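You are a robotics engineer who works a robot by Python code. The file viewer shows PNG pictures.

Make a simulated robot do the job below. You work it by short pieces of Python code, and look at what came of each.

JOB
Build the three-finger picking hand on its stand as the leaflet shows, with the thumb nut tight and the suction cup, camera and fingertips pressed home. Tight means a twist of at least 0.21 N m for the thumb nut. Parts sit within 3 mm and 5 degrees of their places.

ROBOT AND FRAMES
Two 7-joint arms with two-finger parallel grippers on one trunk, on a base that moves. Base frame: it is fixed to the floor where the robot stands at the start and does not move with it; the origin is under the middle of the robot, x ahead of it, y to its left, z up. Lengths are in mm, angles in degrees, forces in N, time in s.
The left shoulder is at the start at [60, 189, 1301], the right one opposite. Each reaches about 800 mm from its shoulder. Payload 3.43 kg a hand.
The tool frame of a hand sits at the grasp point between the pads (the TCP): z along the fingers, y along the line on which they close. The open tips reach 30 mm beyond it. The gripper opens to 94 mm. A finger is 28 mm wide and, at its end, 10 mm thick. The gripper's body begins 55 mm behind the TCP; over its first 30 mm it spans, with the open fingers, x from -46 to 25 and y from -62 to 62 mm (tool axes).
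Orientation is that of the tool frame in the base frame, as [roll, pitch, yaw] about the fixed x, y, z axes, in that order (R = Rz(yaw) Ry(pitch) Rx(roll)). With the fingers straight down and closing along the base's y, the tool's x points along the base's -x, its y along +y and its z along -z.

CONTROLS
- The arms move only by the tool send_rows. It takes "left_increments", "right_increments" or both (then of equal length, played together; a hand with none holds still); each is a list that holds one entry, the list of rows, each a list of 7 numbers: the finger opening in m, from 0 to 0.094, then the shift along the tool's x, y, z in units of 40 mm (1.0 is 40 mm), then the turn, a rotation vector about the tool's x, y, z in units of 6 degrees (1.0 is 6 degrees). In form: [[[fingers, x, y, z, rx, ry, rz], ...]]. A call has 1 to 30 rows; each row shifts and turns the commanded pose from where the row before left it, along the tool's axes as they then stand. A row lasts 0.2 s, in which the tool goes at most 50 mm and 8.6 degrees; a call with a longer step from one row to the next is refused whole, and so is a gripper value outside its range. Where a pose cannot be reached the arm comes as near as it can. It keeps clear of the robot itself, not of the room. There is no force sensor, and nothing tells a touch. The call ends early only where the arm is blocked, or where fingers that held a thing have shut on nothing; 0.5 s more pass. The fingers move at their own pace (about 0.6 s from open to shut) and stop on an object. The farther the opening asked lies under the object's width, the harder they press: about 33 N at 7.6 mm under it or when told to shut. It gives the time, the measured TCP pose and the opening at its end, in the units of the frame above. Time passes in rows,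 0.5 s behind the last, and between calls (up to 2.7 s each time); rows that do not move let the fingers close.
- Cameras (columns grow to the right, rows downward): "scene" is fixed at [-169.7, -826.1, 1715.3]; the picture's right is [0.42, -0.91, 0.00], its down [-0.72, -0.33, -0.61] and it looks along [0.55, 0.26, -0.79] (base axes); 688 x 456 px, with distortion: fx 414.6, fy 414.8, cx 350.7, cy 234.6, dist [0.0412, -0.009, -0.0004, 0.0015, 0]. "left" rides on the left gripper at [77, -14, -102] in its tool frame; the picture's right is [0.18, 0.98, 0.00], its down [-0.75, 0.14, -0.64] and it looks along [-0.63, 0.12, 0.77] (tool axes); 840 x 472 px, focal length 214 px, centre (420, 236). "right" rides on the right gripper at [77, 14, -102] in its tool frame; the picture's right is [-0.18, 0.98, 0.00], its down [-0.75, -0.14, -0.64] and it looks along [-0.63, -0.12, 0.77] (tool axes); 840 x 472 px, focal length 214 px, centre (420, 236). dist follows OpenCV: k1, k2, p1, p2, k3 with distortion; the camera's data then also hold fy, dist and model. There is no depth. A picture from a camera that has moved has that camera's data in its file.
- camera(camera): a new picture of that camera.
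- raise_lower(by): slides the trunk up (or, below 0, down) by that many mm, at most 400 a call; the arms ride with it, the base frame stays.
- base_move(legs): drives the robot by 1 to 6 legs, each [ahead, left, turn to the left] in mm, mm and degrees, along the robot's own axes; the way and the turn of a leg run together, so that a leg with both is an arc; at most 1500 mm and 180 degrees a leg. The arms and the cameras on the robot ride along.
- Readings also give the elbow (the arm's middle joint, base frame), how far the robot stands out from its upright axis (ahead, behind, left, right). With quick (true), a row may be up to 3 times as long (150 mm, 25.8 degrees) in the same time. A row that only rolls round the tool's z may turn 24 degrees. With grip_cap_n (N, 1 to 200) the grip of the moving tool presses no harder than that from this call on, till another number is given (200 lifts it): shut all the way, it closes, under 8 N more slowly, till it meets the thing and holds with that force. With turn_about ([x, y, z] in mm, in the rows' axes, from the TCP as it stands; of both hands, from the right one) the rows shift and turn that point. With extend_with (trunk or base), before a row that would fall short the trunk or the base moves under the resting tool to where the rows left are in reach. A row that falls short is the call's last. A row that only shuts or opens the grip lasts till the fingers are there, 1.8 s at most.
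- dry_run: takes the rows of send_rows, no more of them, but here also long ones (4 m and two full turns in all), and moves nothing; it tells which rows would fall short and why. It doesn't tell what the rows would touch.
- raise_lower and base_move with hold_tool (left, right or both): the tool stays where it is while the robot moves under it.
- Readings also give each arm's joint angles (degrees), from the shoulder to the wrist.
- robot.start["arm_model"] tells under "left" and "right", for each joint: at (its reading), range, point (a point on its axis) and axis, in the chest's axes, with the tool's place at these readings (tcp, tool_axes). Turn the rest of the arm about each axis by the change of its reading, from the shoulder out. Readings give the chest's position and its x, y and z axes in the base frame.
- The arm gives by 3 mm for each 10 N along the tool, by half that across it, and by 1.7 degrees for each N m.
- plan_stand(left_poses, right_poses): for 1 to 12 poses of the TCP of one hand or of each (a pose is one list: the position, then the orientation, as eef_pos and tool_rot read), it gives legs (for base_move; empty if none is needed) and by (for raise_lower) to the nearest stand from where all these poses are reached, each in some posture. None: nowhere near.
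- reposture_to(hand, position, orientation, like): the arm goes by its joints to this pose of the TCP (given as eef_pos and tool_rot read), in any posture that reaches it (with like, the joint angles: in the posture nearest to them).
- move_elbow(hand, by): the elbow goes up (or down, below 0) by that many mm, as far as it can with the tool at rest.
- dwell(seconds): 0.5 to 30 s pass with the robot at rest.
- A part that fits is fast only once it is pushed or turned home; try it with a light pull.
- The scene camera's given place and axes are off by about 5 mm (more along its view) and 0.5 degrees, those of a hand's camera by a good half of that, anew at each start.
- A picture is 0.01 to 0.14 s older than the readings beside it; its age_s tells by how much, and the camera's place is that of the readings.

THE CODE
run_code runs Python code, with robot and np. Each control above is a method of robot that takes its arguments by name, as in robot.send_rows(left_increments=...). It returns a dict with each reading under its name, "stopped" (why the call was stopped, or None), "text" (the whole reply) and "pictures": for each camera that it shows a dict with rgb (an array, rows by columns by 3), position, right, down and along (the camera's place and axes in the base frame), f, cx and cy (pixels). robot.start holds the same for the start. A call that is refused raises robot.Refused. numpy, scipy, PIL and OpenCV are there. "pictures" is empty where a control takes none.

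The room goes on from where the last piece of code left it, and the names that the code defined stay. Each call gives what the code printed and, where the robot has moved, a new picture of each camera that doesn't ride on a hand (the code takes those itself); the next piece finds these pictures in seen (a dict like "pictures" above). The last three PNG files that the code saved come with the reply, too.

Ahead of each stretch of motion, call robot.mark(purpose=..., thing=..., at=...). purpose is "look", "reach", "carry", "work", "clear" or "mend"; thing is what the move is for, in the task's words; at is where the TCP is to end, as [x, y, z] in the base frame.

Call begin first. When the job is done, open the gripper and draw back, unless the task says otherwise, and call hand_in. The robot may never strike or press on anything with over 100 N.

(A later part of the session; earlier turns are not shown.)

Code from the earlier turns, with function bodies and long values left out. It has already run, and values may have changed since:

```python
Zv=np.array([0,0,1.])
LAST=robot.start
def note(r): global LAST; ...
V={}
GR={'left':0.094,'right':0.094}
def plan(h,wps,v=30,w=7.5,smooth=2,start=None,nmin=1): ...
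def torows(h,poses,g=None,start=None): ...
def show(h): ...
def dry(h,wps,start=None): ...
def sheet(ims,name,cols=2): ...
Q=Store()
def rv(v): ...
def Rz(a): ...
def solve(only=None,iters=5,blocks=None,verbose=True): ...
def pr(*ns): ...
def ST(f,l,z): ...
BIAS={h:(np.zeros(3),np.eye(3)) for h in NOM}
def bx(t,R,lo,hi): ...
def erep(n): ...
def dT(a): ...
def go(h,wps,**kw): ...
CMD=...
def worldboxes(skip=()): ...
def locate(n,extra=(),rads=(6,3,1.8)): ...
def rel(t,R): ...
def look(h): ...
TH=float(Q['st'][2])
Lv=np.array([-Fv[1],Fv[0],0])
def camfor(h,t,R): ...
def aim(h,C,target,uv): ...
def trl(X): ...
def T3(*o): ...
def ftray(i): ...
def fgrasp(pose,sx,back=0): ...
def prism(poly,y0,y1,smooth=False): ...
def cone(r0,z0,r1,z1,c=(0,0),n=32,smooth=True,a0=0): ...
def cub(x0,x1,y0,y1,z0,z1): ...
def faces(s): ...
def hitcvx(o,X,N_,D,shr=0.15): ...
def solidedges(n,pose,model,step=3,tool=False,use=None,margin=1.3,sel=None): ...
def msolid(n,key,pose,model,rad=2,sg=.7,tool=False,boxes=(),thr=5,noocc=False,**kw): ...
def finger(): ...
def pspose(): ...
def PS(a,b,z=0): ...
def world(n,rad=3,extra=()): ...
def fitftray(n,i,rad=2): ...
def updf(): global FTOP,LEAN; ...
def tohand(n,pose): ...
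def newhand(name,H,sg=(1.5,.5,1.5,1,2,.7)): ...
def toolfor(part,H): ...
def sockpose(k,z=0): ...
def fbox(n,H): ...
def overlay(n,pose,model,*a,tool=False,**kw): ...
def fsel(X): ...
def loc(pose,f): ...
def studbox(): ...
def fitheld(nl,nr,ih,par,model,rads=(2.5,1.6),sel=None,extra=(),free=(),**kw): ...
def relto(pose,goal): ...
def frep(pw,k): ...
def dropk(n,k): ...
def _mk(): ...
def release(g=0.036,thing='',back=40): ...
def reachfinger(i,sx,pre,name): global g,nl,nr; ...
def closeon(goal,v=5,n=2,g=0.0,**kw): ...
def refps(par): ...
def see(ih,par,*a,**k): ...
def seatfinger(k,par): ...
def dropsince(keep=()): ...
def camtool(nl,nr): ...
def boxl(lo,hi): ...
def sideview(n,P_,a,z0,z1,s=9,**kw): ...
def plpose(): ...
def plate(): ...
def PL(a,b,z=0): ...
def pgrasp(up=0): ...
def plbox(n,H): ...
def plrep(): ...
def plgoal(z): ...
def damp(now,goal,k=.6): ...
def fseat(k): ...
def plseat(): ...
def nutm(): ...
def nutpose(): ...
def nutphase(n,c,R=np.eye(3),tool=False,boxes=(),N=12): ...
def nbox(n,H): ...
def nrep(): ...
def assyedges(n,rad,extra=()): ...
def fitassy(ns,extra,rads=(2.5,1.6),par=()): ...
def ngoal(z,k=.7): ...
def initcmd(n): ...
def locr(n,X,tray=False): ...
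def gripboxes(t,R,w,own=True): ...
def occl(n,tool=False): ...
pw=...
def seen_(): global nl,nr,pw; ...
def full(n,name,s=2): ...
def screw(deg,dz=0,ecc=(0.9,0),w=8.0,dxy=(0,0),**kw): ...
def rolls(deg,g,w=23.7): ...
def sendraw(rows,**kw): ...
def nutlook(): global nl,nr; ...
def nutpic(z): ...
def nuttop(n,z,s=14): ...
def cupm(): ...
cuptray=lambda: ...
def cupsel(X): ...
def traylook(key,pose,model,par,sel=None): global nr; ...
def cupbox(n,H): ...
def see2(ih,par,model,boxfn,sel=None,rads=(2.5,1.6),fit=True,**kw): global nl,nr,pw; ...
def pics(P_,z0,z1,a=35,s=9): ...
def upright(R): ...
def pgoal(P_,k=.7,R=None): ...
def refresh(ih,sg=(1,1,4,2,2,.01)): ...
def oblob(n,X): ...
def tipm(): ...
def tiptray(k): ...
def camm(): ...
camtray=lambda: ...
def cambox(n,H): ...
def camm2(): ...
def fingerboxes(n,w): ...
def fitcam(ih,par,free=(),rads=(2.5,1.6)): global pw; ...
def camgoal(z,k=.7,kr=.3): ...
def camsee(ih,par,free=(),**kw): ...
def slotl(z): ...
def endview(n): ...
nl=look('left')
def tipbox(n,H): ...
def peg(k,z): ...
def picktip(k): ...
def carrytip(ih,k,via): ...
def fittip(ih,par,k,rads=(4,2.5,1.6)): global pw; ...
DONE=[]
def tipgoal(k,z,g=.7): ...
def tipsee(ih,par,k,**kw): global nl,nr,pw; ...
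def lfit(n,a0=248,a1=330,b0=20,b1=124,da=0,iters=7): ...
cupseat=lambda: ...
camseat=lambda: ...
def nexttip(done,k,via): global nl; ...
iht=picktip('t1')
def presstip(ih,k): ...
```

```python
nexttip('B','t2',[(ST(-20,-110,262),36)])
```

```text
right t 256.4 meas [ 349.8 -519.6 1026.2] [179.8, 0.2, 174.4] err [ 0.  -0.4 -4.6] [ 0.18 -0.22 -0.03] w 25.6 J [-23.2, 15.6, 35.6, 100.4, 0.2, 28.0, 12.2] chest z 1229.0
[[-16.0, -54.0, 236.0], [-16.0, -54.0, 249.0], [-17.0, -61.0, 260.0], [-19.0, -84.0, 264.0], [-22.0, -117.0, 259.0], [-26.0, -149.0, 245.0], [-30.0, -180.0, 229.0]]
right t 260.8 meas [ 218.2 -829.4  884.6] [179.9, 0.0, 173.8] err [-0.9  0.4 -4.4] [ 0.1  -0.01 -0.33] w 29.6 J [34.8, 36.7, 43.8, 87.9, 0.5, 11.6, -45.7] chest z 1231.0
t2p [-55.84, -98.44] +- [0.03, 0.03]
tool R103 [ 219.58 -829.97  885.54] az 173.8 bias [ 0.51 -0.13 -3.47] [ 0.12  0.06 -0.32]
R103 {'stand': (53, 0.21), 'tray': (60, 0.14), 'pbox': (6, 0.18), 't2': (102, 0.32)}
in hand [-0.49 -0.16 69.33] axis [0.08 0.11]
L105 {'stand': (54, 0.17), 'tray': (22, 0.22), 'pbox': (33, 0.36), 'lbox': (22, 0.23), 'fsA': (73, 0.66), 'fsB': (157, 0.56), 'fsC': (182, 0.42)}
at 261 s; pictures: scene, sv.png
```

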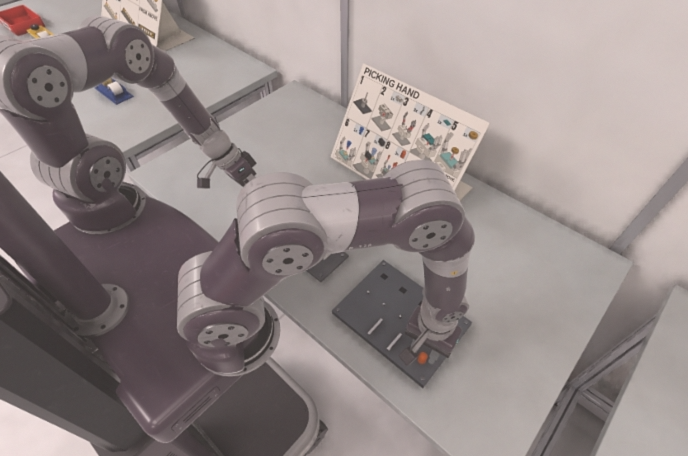

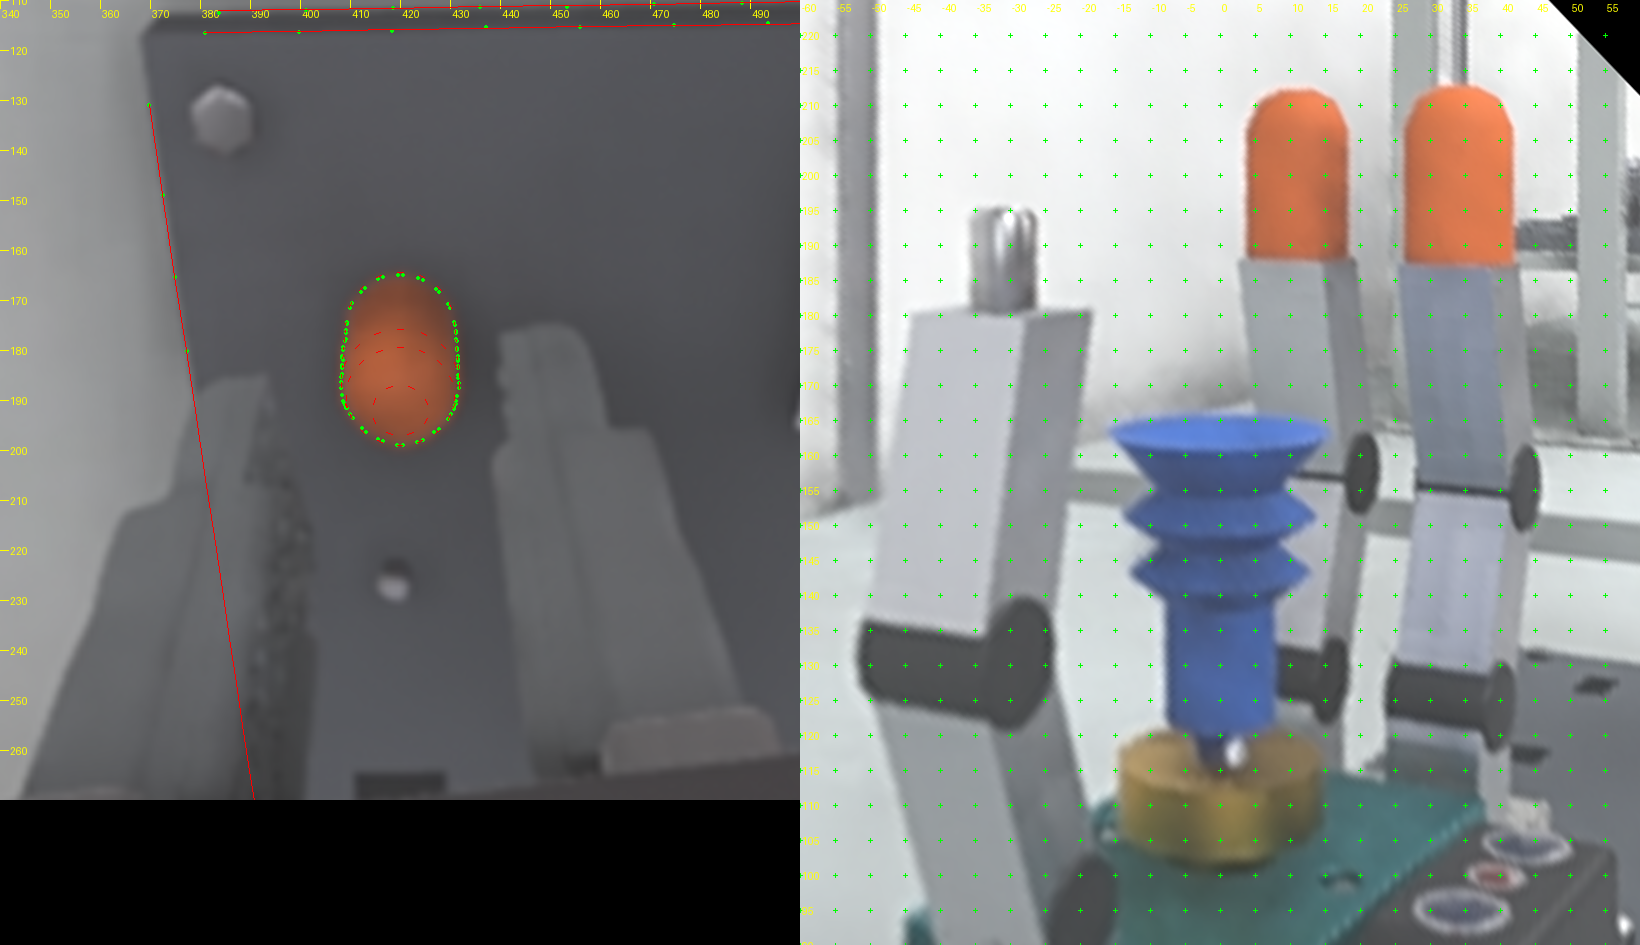

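```python
dry('right',[(ST(-35,-110,270),dT(190)),(ST(0,52,266),dT(190)),(ST(0,52,218),dT(190))])
iht=picktip('t2'); Q.s['h_t2'][2]=2; Q.s['h_t2'][3:5]=.3; Q.v['h_t2'][2]-=1.
if 15<LAST['right_gripper_width']<20:
    carrytip(iht,'C',[(ST(-40,-125,262),None,40),(ST(-18,-20,274),None,36)])
    tipsee(iht,'h_t2','C')
```

```text
every row is in reach
right t 262.1 meas [ 220.3 -829.2  857.6] [-179.8, 0.0, 174.4] err [ 1.   0.7 -3.1] [-0.12  0.06  0.04] w 25.5 J [34.6, 41.7, 44.6, 84.4, -0.3, 9.1, -45.2] chest z 1231.0
t2p [-55.84, -98.44] +- [0.03, 0.03]
tool R104 [ 219.87 -829.39  857.21] az 174.28 bias [ 0.52  0.49 -3.46] [-0.03  0.11 -0.08]
R104 {'stand': (43, 0.2), 'tray': (59, 0.15), 'pbox': (2, 0.12), 't2': (84, 0.4)}
in hand [-0.21 -0.55 41.  ] axis [ 0.05 -0.11]
right t 262.6 meas [ 219.4 -830.6  855.7] [-179.9, 0.1, 174.4] err [ 0.1 -0.7 -5. ] [-0.03 -0.04  0.04] w 16.7 J [34.7, 41.8, 44.5, 84.3, -0.4, 9.2, -45.3] chest z 1231.0
right t 267.3 meas [ 392.6 -422.1 1043.9] [-180.0, 0.0, 174.3] err [-1.  -0.6 -3.4] [-0.    0.   -0.13] w 16.7 J [-36.0, 25.2, 28.7, 87.4, 0.0, 38.6, 25.1] chest z 1230.5
TCP z 242.08
h_t2 [0.08, 0.51, 39.92, -0.09, -0.27, 0.0] +- [0.15, 0.17, 0.24, 0.28, 0.25, 0.01]
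fsC [0.53, -0.3, -0.19, 0.04, -0.82, -0.04] +- [0.05, 0.05, 0.04, 0.05, 0.04, 0.12]
tool R105 [ 392.99 -421.97 1043.82] az 174.4 bias [-0.61 -0.47 -3.52] [-0.05  0.12 -0.03]
height over seat 17.77 offset f,l [-1.93  0.1   0.  ] tilt [-0.22  0.68] rms [(58, 0.31), (44, 0.45)]
at 267 s; pictures: scene, sv.png
```

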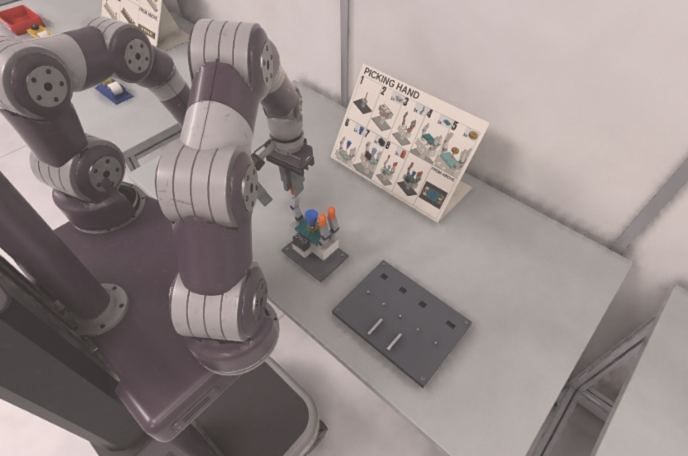

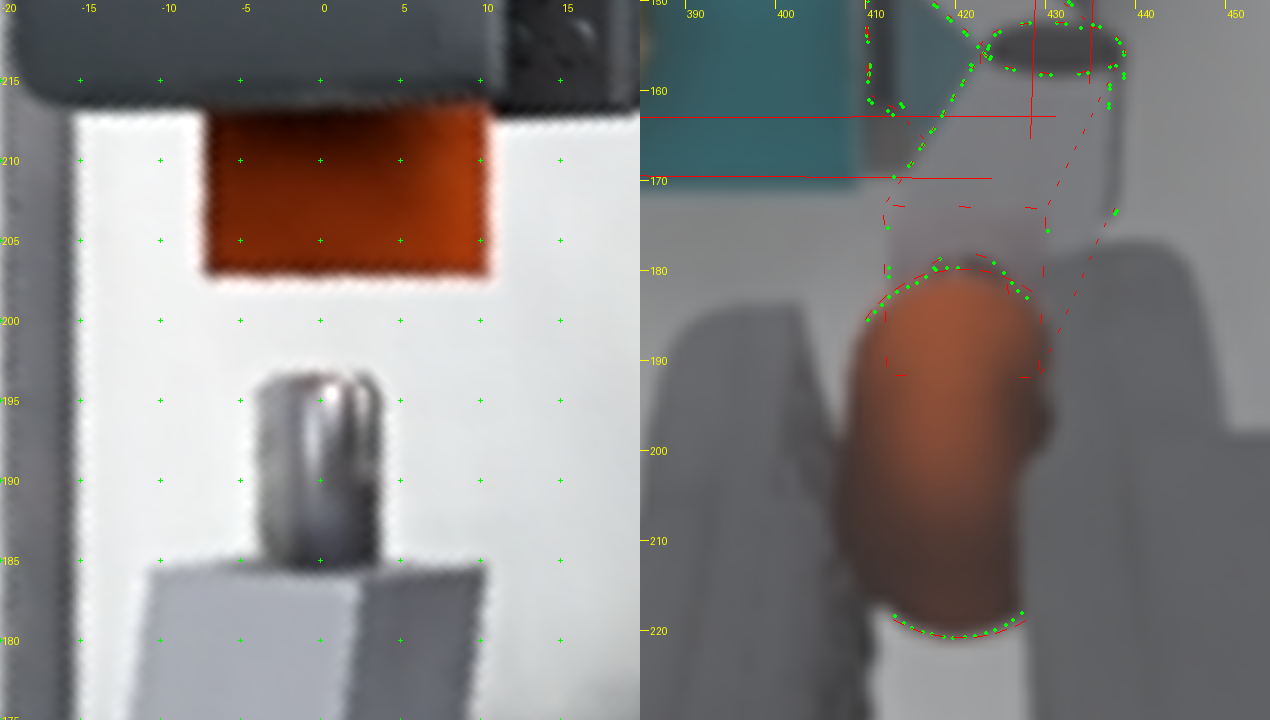

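```python
go('right',[tipgoal('C',12.2,.75)],v=3); tipsee(iht,'h_t2','C',rads=(2.5,1.6))
```

```text
right t 268.4 meas [ 395.  -422.5 1037.9] [-180.0, 0.0, 174.3] err [ 0.  -0.6 -3.9] [-0.    0.   -0.13] w 16.7 J [-35.8, 26.1, 28.9, 86.9, 0.0, 38.1, 24.9] chest z 1230.5
TCP z 236.6
h_t2 [0.04, 0.46, 39.9, -0.03, -0.46, 0.0] +- [0.06, 0.11, 0.06, 0.26, 0.22, 0.01]
fsC [0.54, -0.3, -0.19, 0.05, -0.82, -0.03] +- [0.05, 0.05, 0.04, 0.05, 0.04, 0.12]
tool R106 [ 395.24 -422.63 1038.32] az 174.39 bias [ 0.25 -0.72 -3.44] [-0.03  0.06 -0.04]
height over seat 12.3 offset f,l [ 0.5  -0.03 -0.  ] tilt [-0.48  0.68] rms [(58, 0.41), (46, 0.44)]
at 268 s; pictures: scene, sv.png
```

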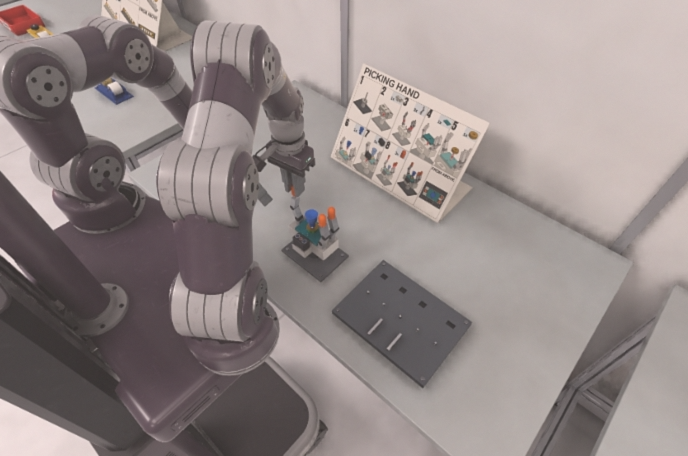

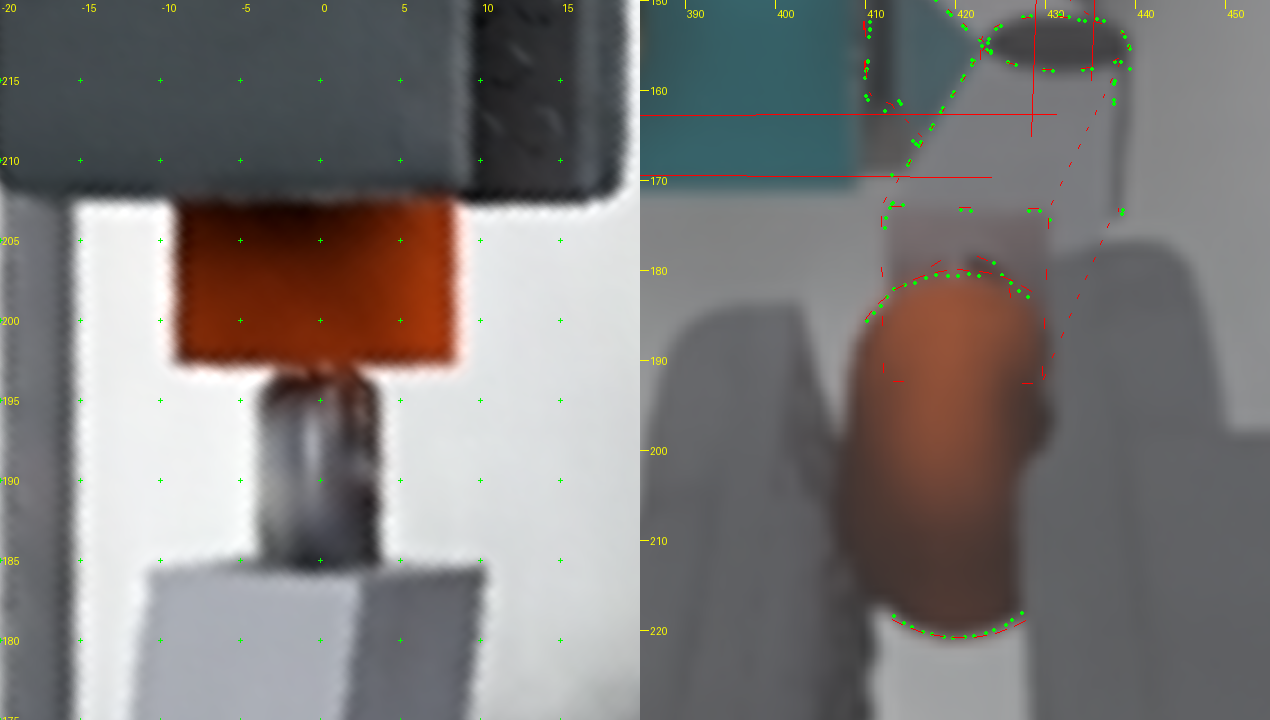

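```python
go('right',[tipgoal('C',6,.6)],v=2); tipsee(iht,'h_t2','C',rads=(2.5,1.6))
if (pw()[0]-peg('C',0))[2]<7: presstip(iht,'C')
```

```text
right t 269.7 meas [ 394.5 -421.4 1031.7] [-180.0, 0.0, 174.3] err [-0.2  0.4 -3.8] [-0.    0.   -0.13] w 16.7 J [-35.8, 26.7, 29.2, 86.7, 0.0, 37.2, 24.9] chest z 1230.5
TCP z 230.36
h_t2 [-0.01, 0.4, 39.88, 0.02, -0.68, 0.0] +- [0.05, 0.09, 0.05, 0.25, 0.2, 0.01]
fsC [0.52, -0.3, -0.18, 0.05, -0.82, -0.02] +- [0.05, 0.05, 0.04, 0.05, 0.04, 0.12]
tool R107 [ 394.66 -422.32 1031.95] az 174.37 bias [-0.05 -0.57 -3.52] [-0.15  0.06 -0.06]
height over seat 5.93 offset f,l [-0.06 -0.12 -0.  ] tilt [-0.74  0.79] rms [(56, 0.36), (46, 0.36)]
right t 271.4 meas [ 395.  -421.7 1026.4] [-179.9, 0.2, 174.3] err [ 0.2 -0.1  3.9] [-0.12 -0.19 -0.13] w 16.7 J [-35.9, 27.6, 29.5, 86.2, -0.1, 36.4, 25.0] chest z 1229.8
TCP z 224.28
hh10 [-0.03, 0.3, 39.54, 0.07, -0.91, -0.0] +- [0.14, 0.16, 0.25, 0.28, 0.47, 0.01]
fsC [0.52, -0.31, -0.18, 0.05, -0.82, -0.04] +- [0.05, 0.05, 0.04, 0.05, 0.04, 0.12]
tool R108 [ 394.78 -421.63 1025.72] az 174.35 bias [-0.01 -0.01  3.19] [-0.11 -0.12 -0.08]
height over seat 0.04 offset f,l [0.02 0.46 0.01] tilt [-1.81  0.6 ] rms [(53, 0.35), (44, 0.36)]
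give 6.7016883606530655
right t 272.5 meas [ 395.  -422.  1026.7] [180.0, 0.0, 174.4] err [ 0.2 -0.4 -4.4] [ 0.   -0.   -0.03] w 16.7 J [-35.9, 27.2, 29.6, 86.6, 0.1, 36.4, 24.9] chest z 1229.2
TCP z 224.5
hh11 [-0.15, 0.29, 39.48, 0.11, -1.33, 0.0] +- [0.14, 0.16, 0.23, 0.28, 0.45, 0.01]
fsC [0.52, -0.28, -0.18, 0.07, -0.82, -0.02] +- [0.05, 0.05, 0.04, 0.05, 0.04, 0.12]
tool R109 [ 394.68 -421.91 1025.95] az 174.37 bias [-0.1  -0.29 -5.19] [-0.03 -0.01 -0.06]
height over seat 0.32 offset f,l [0.03 0.21 0.  ] tilt [-2.12  0.53] rms [(54, 0.4), (43, 0.32)]
give -1.6723618301828083
at 273 s; pictures: scene, sv.png
```

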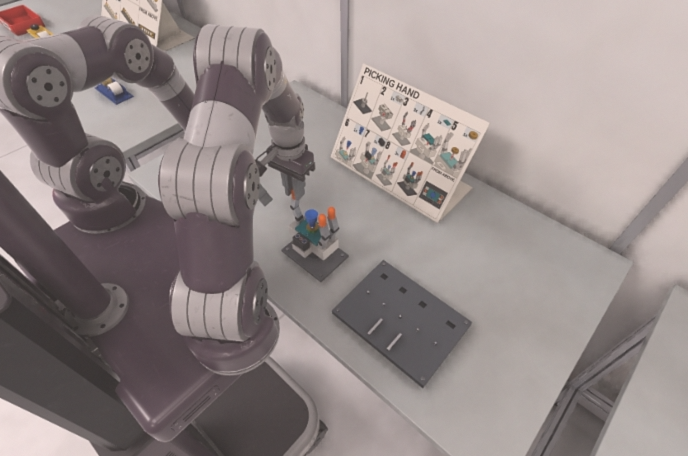

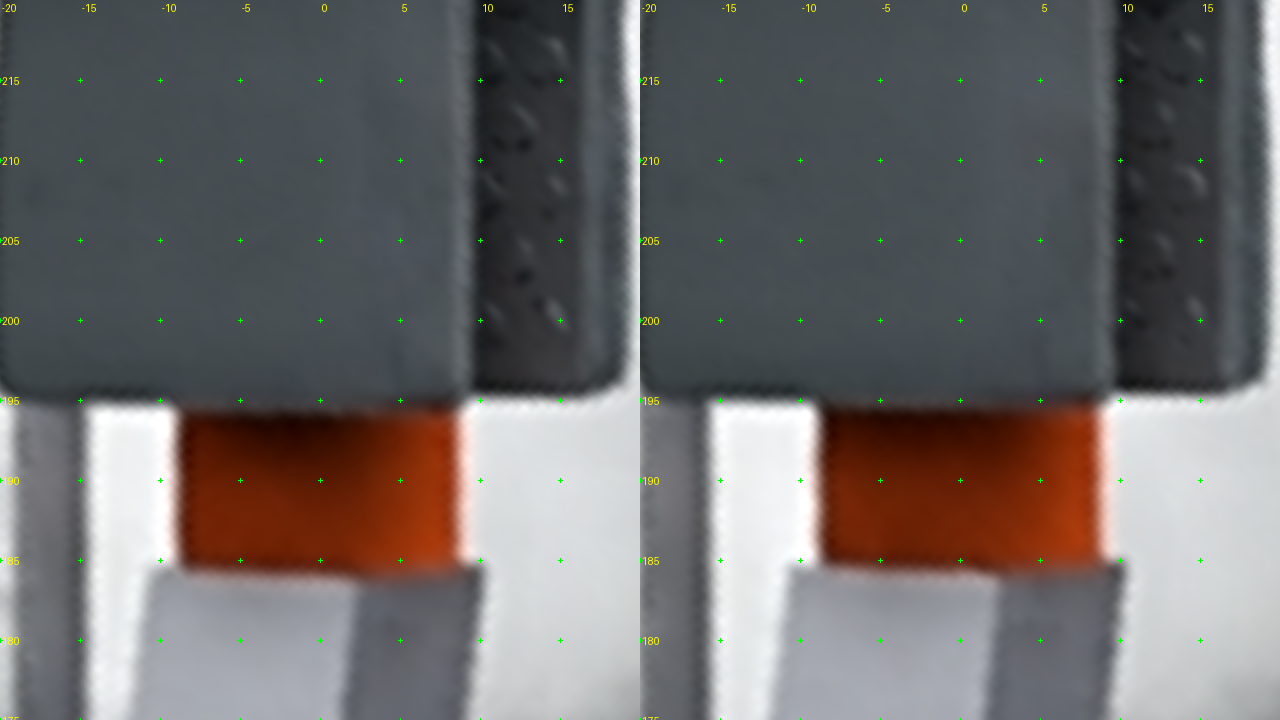

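```python
DONE.append('C')
p,R=CMD['right']; pl,Rl=CMD['left']
PR=plan('right',[(p+Zv*36,R,14),(ST(-45,20,345),R,25)],30,8,2)
PLf=plan('left',[(pl-Rl[:,2]*70+Lv*15,Rl)],30,8,2,nmin=len(PR)-1); print(len(PR),len(PLf))
rr=torows('right',PR,[.030]*3+[.07]*(len(PR)-3)); rl=torows('left',PLf,.07)
d=robot.dry_run(right_increments=[rr],left_increments=[rl]); print(d['text'])
if 'every row is in reach' in d['text']:
    robot.mark(purpose='clear',thing='picking hand',at=ST(-45,20,345).tolist())
    sendraw([[.030,0,0,0,0,0,0]])
    r=note(robot.send_rows(right_increments=[rr],left_increments=[rl])); CMD['right']=PR[-1]; CMD['left']=PLf[-1]; GR['right']=.07; show('right'); show('left'); print(r.get('stopped'))
    nr=look('right'); nl=look('left'); V[nl]['mate']=nr; initcmd(nr); locate(nl); locate(nr); erep(nl); erep(nr)
    full(nr,'r.png'); sideview(nl,ST(0,0,0),80,20,240,s=5).save('sv.png')
```

```text
8 8
every row is in reach
right t 273.1 meas [ 395.5 -422.3 1028. ] [-179.9, -0.1, 174.4] err [ 0.7 -0.7 -3.1] [-0.09  0.11 -0.03] w 29.6 J [-35.9, 27.2, 29.5, 86.6, 0.1, 36.8, 24.9] chest z 1228.9
right t 275.1 meas [ 342.6 -441.7 1142.3] [180.0, 0.1, 174.4] err [ 0.6 -1.4 -3.9] [-0.01 -0.1  -0.03] w 69.4 J [-35.8, 4.5, 30.7, 96.2, 0.1, 48.5, 24.8] chest z 1233.2
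left t 275.1 meas [ 410.3 -237.6  990.9] [-156.5, 17.1, 158.8] err [-2.6  1.1 -0.1] [-0.2  -0.54 -0.15] w 70.0 J [28.0, -7.5, 80.2, 83.2, 54.2, 36.3, -84.0] chest z 1233.2
None
L111 {'stand': (40, 0.09), 'tray': (35, 0.28), 'pbox': (39, 0.43), 'lbox': (18, 0.24)}
R110 {'stand': (28, 0.13), 'tray': (85, 0.13), 'pbox': (24, 0.54), 'lbox': (14, 0.41)}
at 275 s; pictures: scene, r.png, sv.png
```

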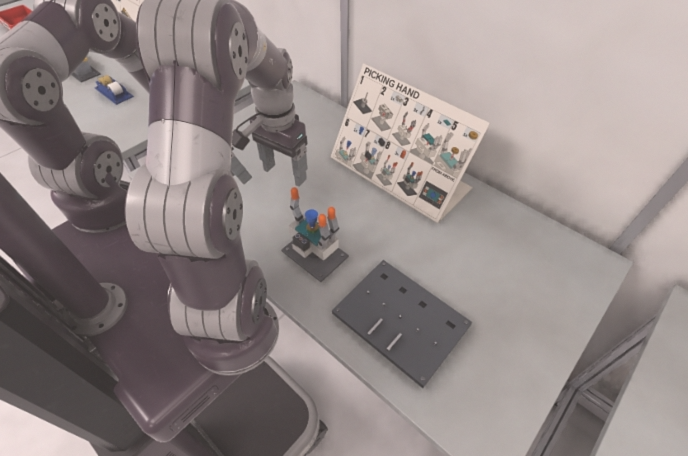

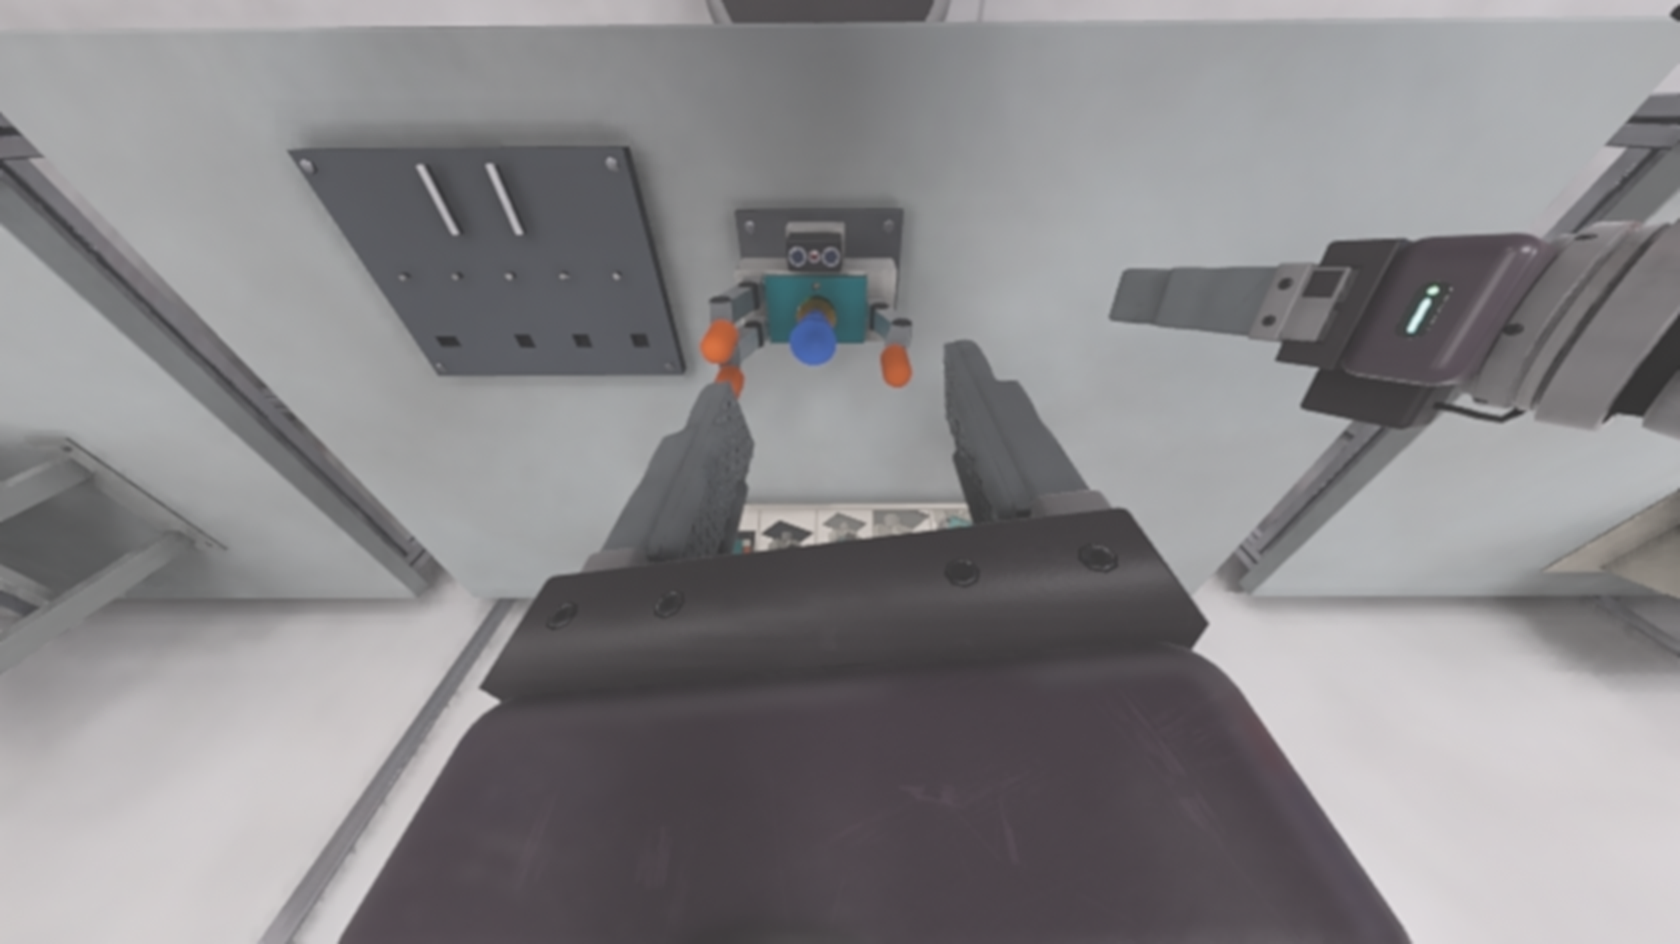

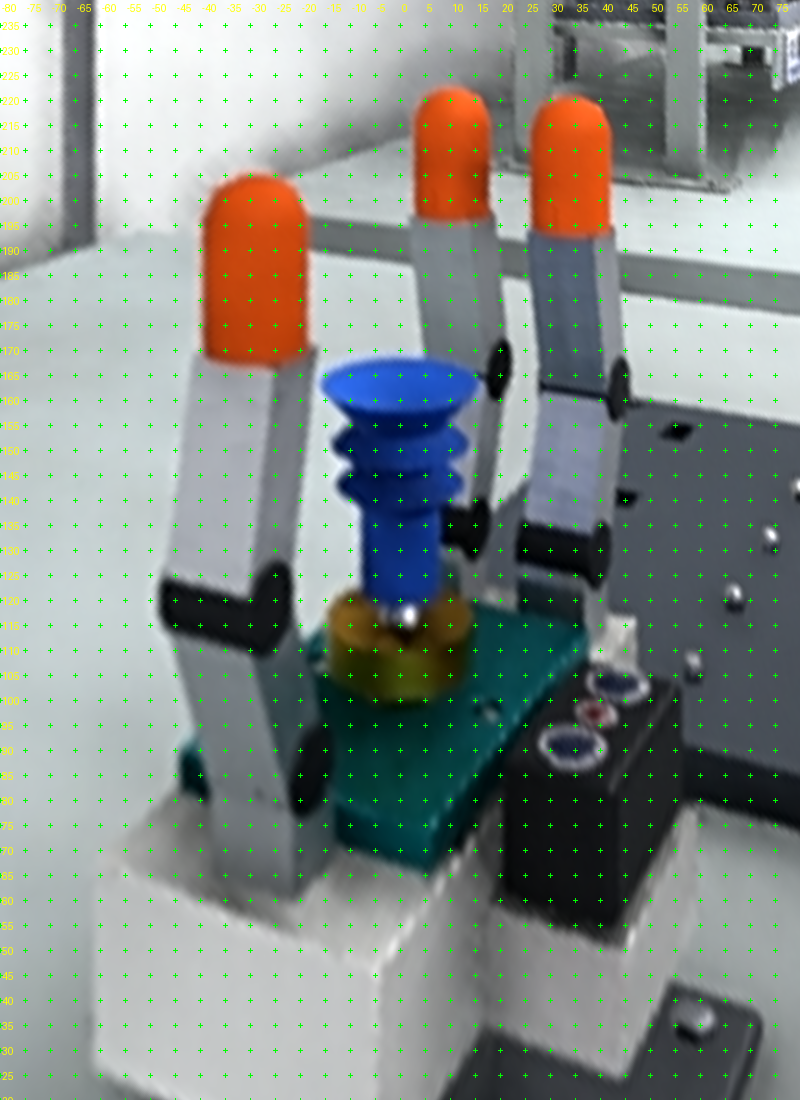

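```python
FV=[nl,nr]
NOMT={'A':(15,-53),'B':(-15,-53),'C':(0,53)}
def tipseat(k): return lambda:(ST(*Q['ts'+k][:3]),Rz(TH)@rv(np.r_[Q['ts'+k][3:],0]))
for k in 'ABC': Q.add('ts'+k,list(rel(peg(k,0),np.eye(3))[0])+[0,0],np.array([1.5,1.5,2,2,2.]),True)
TB=lambda k:[bx(peg(j,0),np.eye(3),[-9.5,-9.5,0],[9.5,9.5,30]) for j in 'ABC' if j!=k]
for rad in (2.5,1.5):
    for n in FV:
        assyedges(n,rad,TB(None))
        for k in 'ABC': msolid(n,'ts'+k,tipseat(k),tipm,rad,thr=8,boxes=TB(k),step=2)
        msolid(n,'cups',cupseat,cupm,rad,sel=cupsel,boxes=worldboxes(['cup','stand','nut','plate','palm']))
        msolid(n,'cams',camseat,lambda:camm2()[:4],rad,thr=3,use=[1,2,3],step=1.5)
    solve(only=['tsA','tsB','tsC','cups','cams','fsA','fsB','fsC','ps']+['v_'+n for n in FV],iters=2,verbose=False,blocks=lambda q:q[1] in FV or (q[1] in ('L105',) and q[2] in('pbox','lbox')))
pr('ps','fsA','fsB','fsC','cups','cams','tsA','tsB','tsC')
sheet([sideview(n,ST(0,0,0),24,90,130,s=14,gamma=.6) for n in ('L76','L105')],'t.png')
```

```text
ps [-0.23, -0.55, 94.97, 0.05, 0.02, -0.59] +- [0.11, 0.18, 0.16, 0.08, 0.09, 0.1]
fsA [0.88, -0.18, 0.02, 0.18, -0.84, -0.03] +- [0.3, 0.27, 0.25, 0.35, 0.47, 0.71]
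fsB [0.72, -0.05, 0.17, 0.03, -0.54, 0.27] +- [0.28, 0.21, 0.22, 0.26, 0.35, 0.53]
fsC [0.55, -0.44, -0.02, -0.35, -0.05, -0.03] +- [0.24, 0.21, 0.21, 0.26, 0.29, 0.54]
cups [0.13, 0.37, 122.48, 0.34, -0.8] +- [0.19, 0.26, 0.2, 0.3, 0.26]
cams [-0.38, -0.07, 0.03, -0.21, 0.26, -0.04] +- [0.18, 0.21, 0.19, 0.22, 0.29, 0.22]
tsA [14.4, -54.16, 184.73, 4.05, 0.47] +- [0.26, 0.31, 0.23, 1.03, 0.62]
tsB [-15.63, -53.71, 185.09, -1.12, -1.61] +- [0.22, 0.29, 0.21, 0.52, 0.4]
tsC [0.96, 53.22, 184.7, 1.0, -1.4] +- [0.23, 0.23, 0.23, 0.41, 0.39]
at 275 s; pictures: t.png
```

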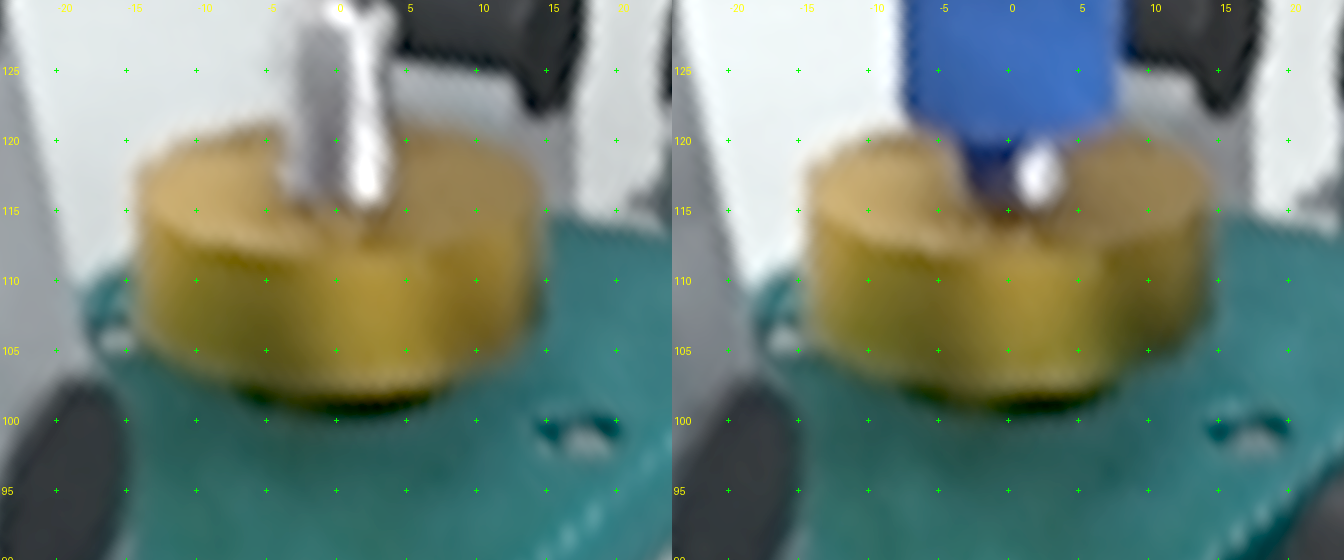

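```python
dropk(nr,'tsA')
for rad in (2,1.3):
    for n in ('L105','L110','R105','R107','R109',nl):
        for k in 'AB': msolid(n,'ts'+k,tipseat(k),tipm,rad,thr=8,boxes=TB(k),step=2)
    solve(only=['tsA','tsB'],iters=2,verbose=False,blocks=lambda q:q[2] in ('tsA','tsB'))
pr('tsA','tsB')
sheet([sideview('L105',peg('A',8),16,175,220,s=14),sideview(nl,peg('A',8),16,175,220,s=14),sideview('R107',peg('A',8),16,165,230,s=10)],'t.png',3)
```

```text
tsA [14.28, -53.49, 184.74, 1.75, -0.57] +- [0.07, 0.1, 0.04, 0.35, 0.24]
tsB [-15.67, -53.28, 185.12, -0.36, -0.86] +- [0.05, 0.07, 0.04, 0.24, 0.16]
at 275 s; pictures: t.png
```

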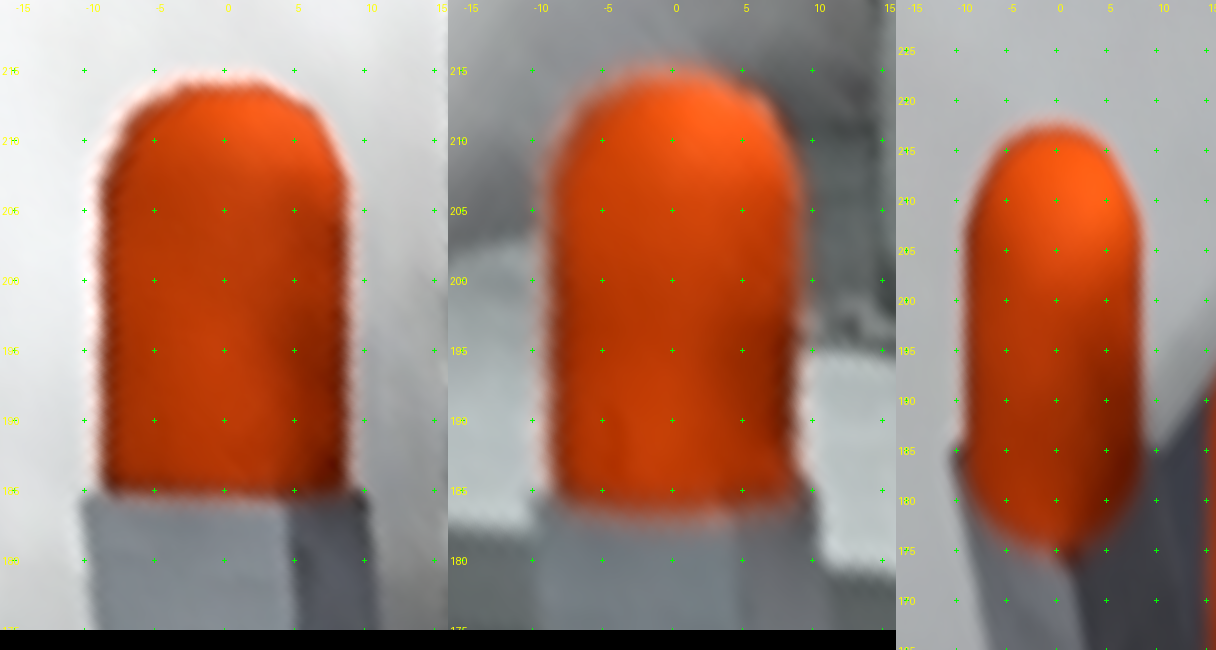

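Request:
hand_in()

```text
Handed in.
```

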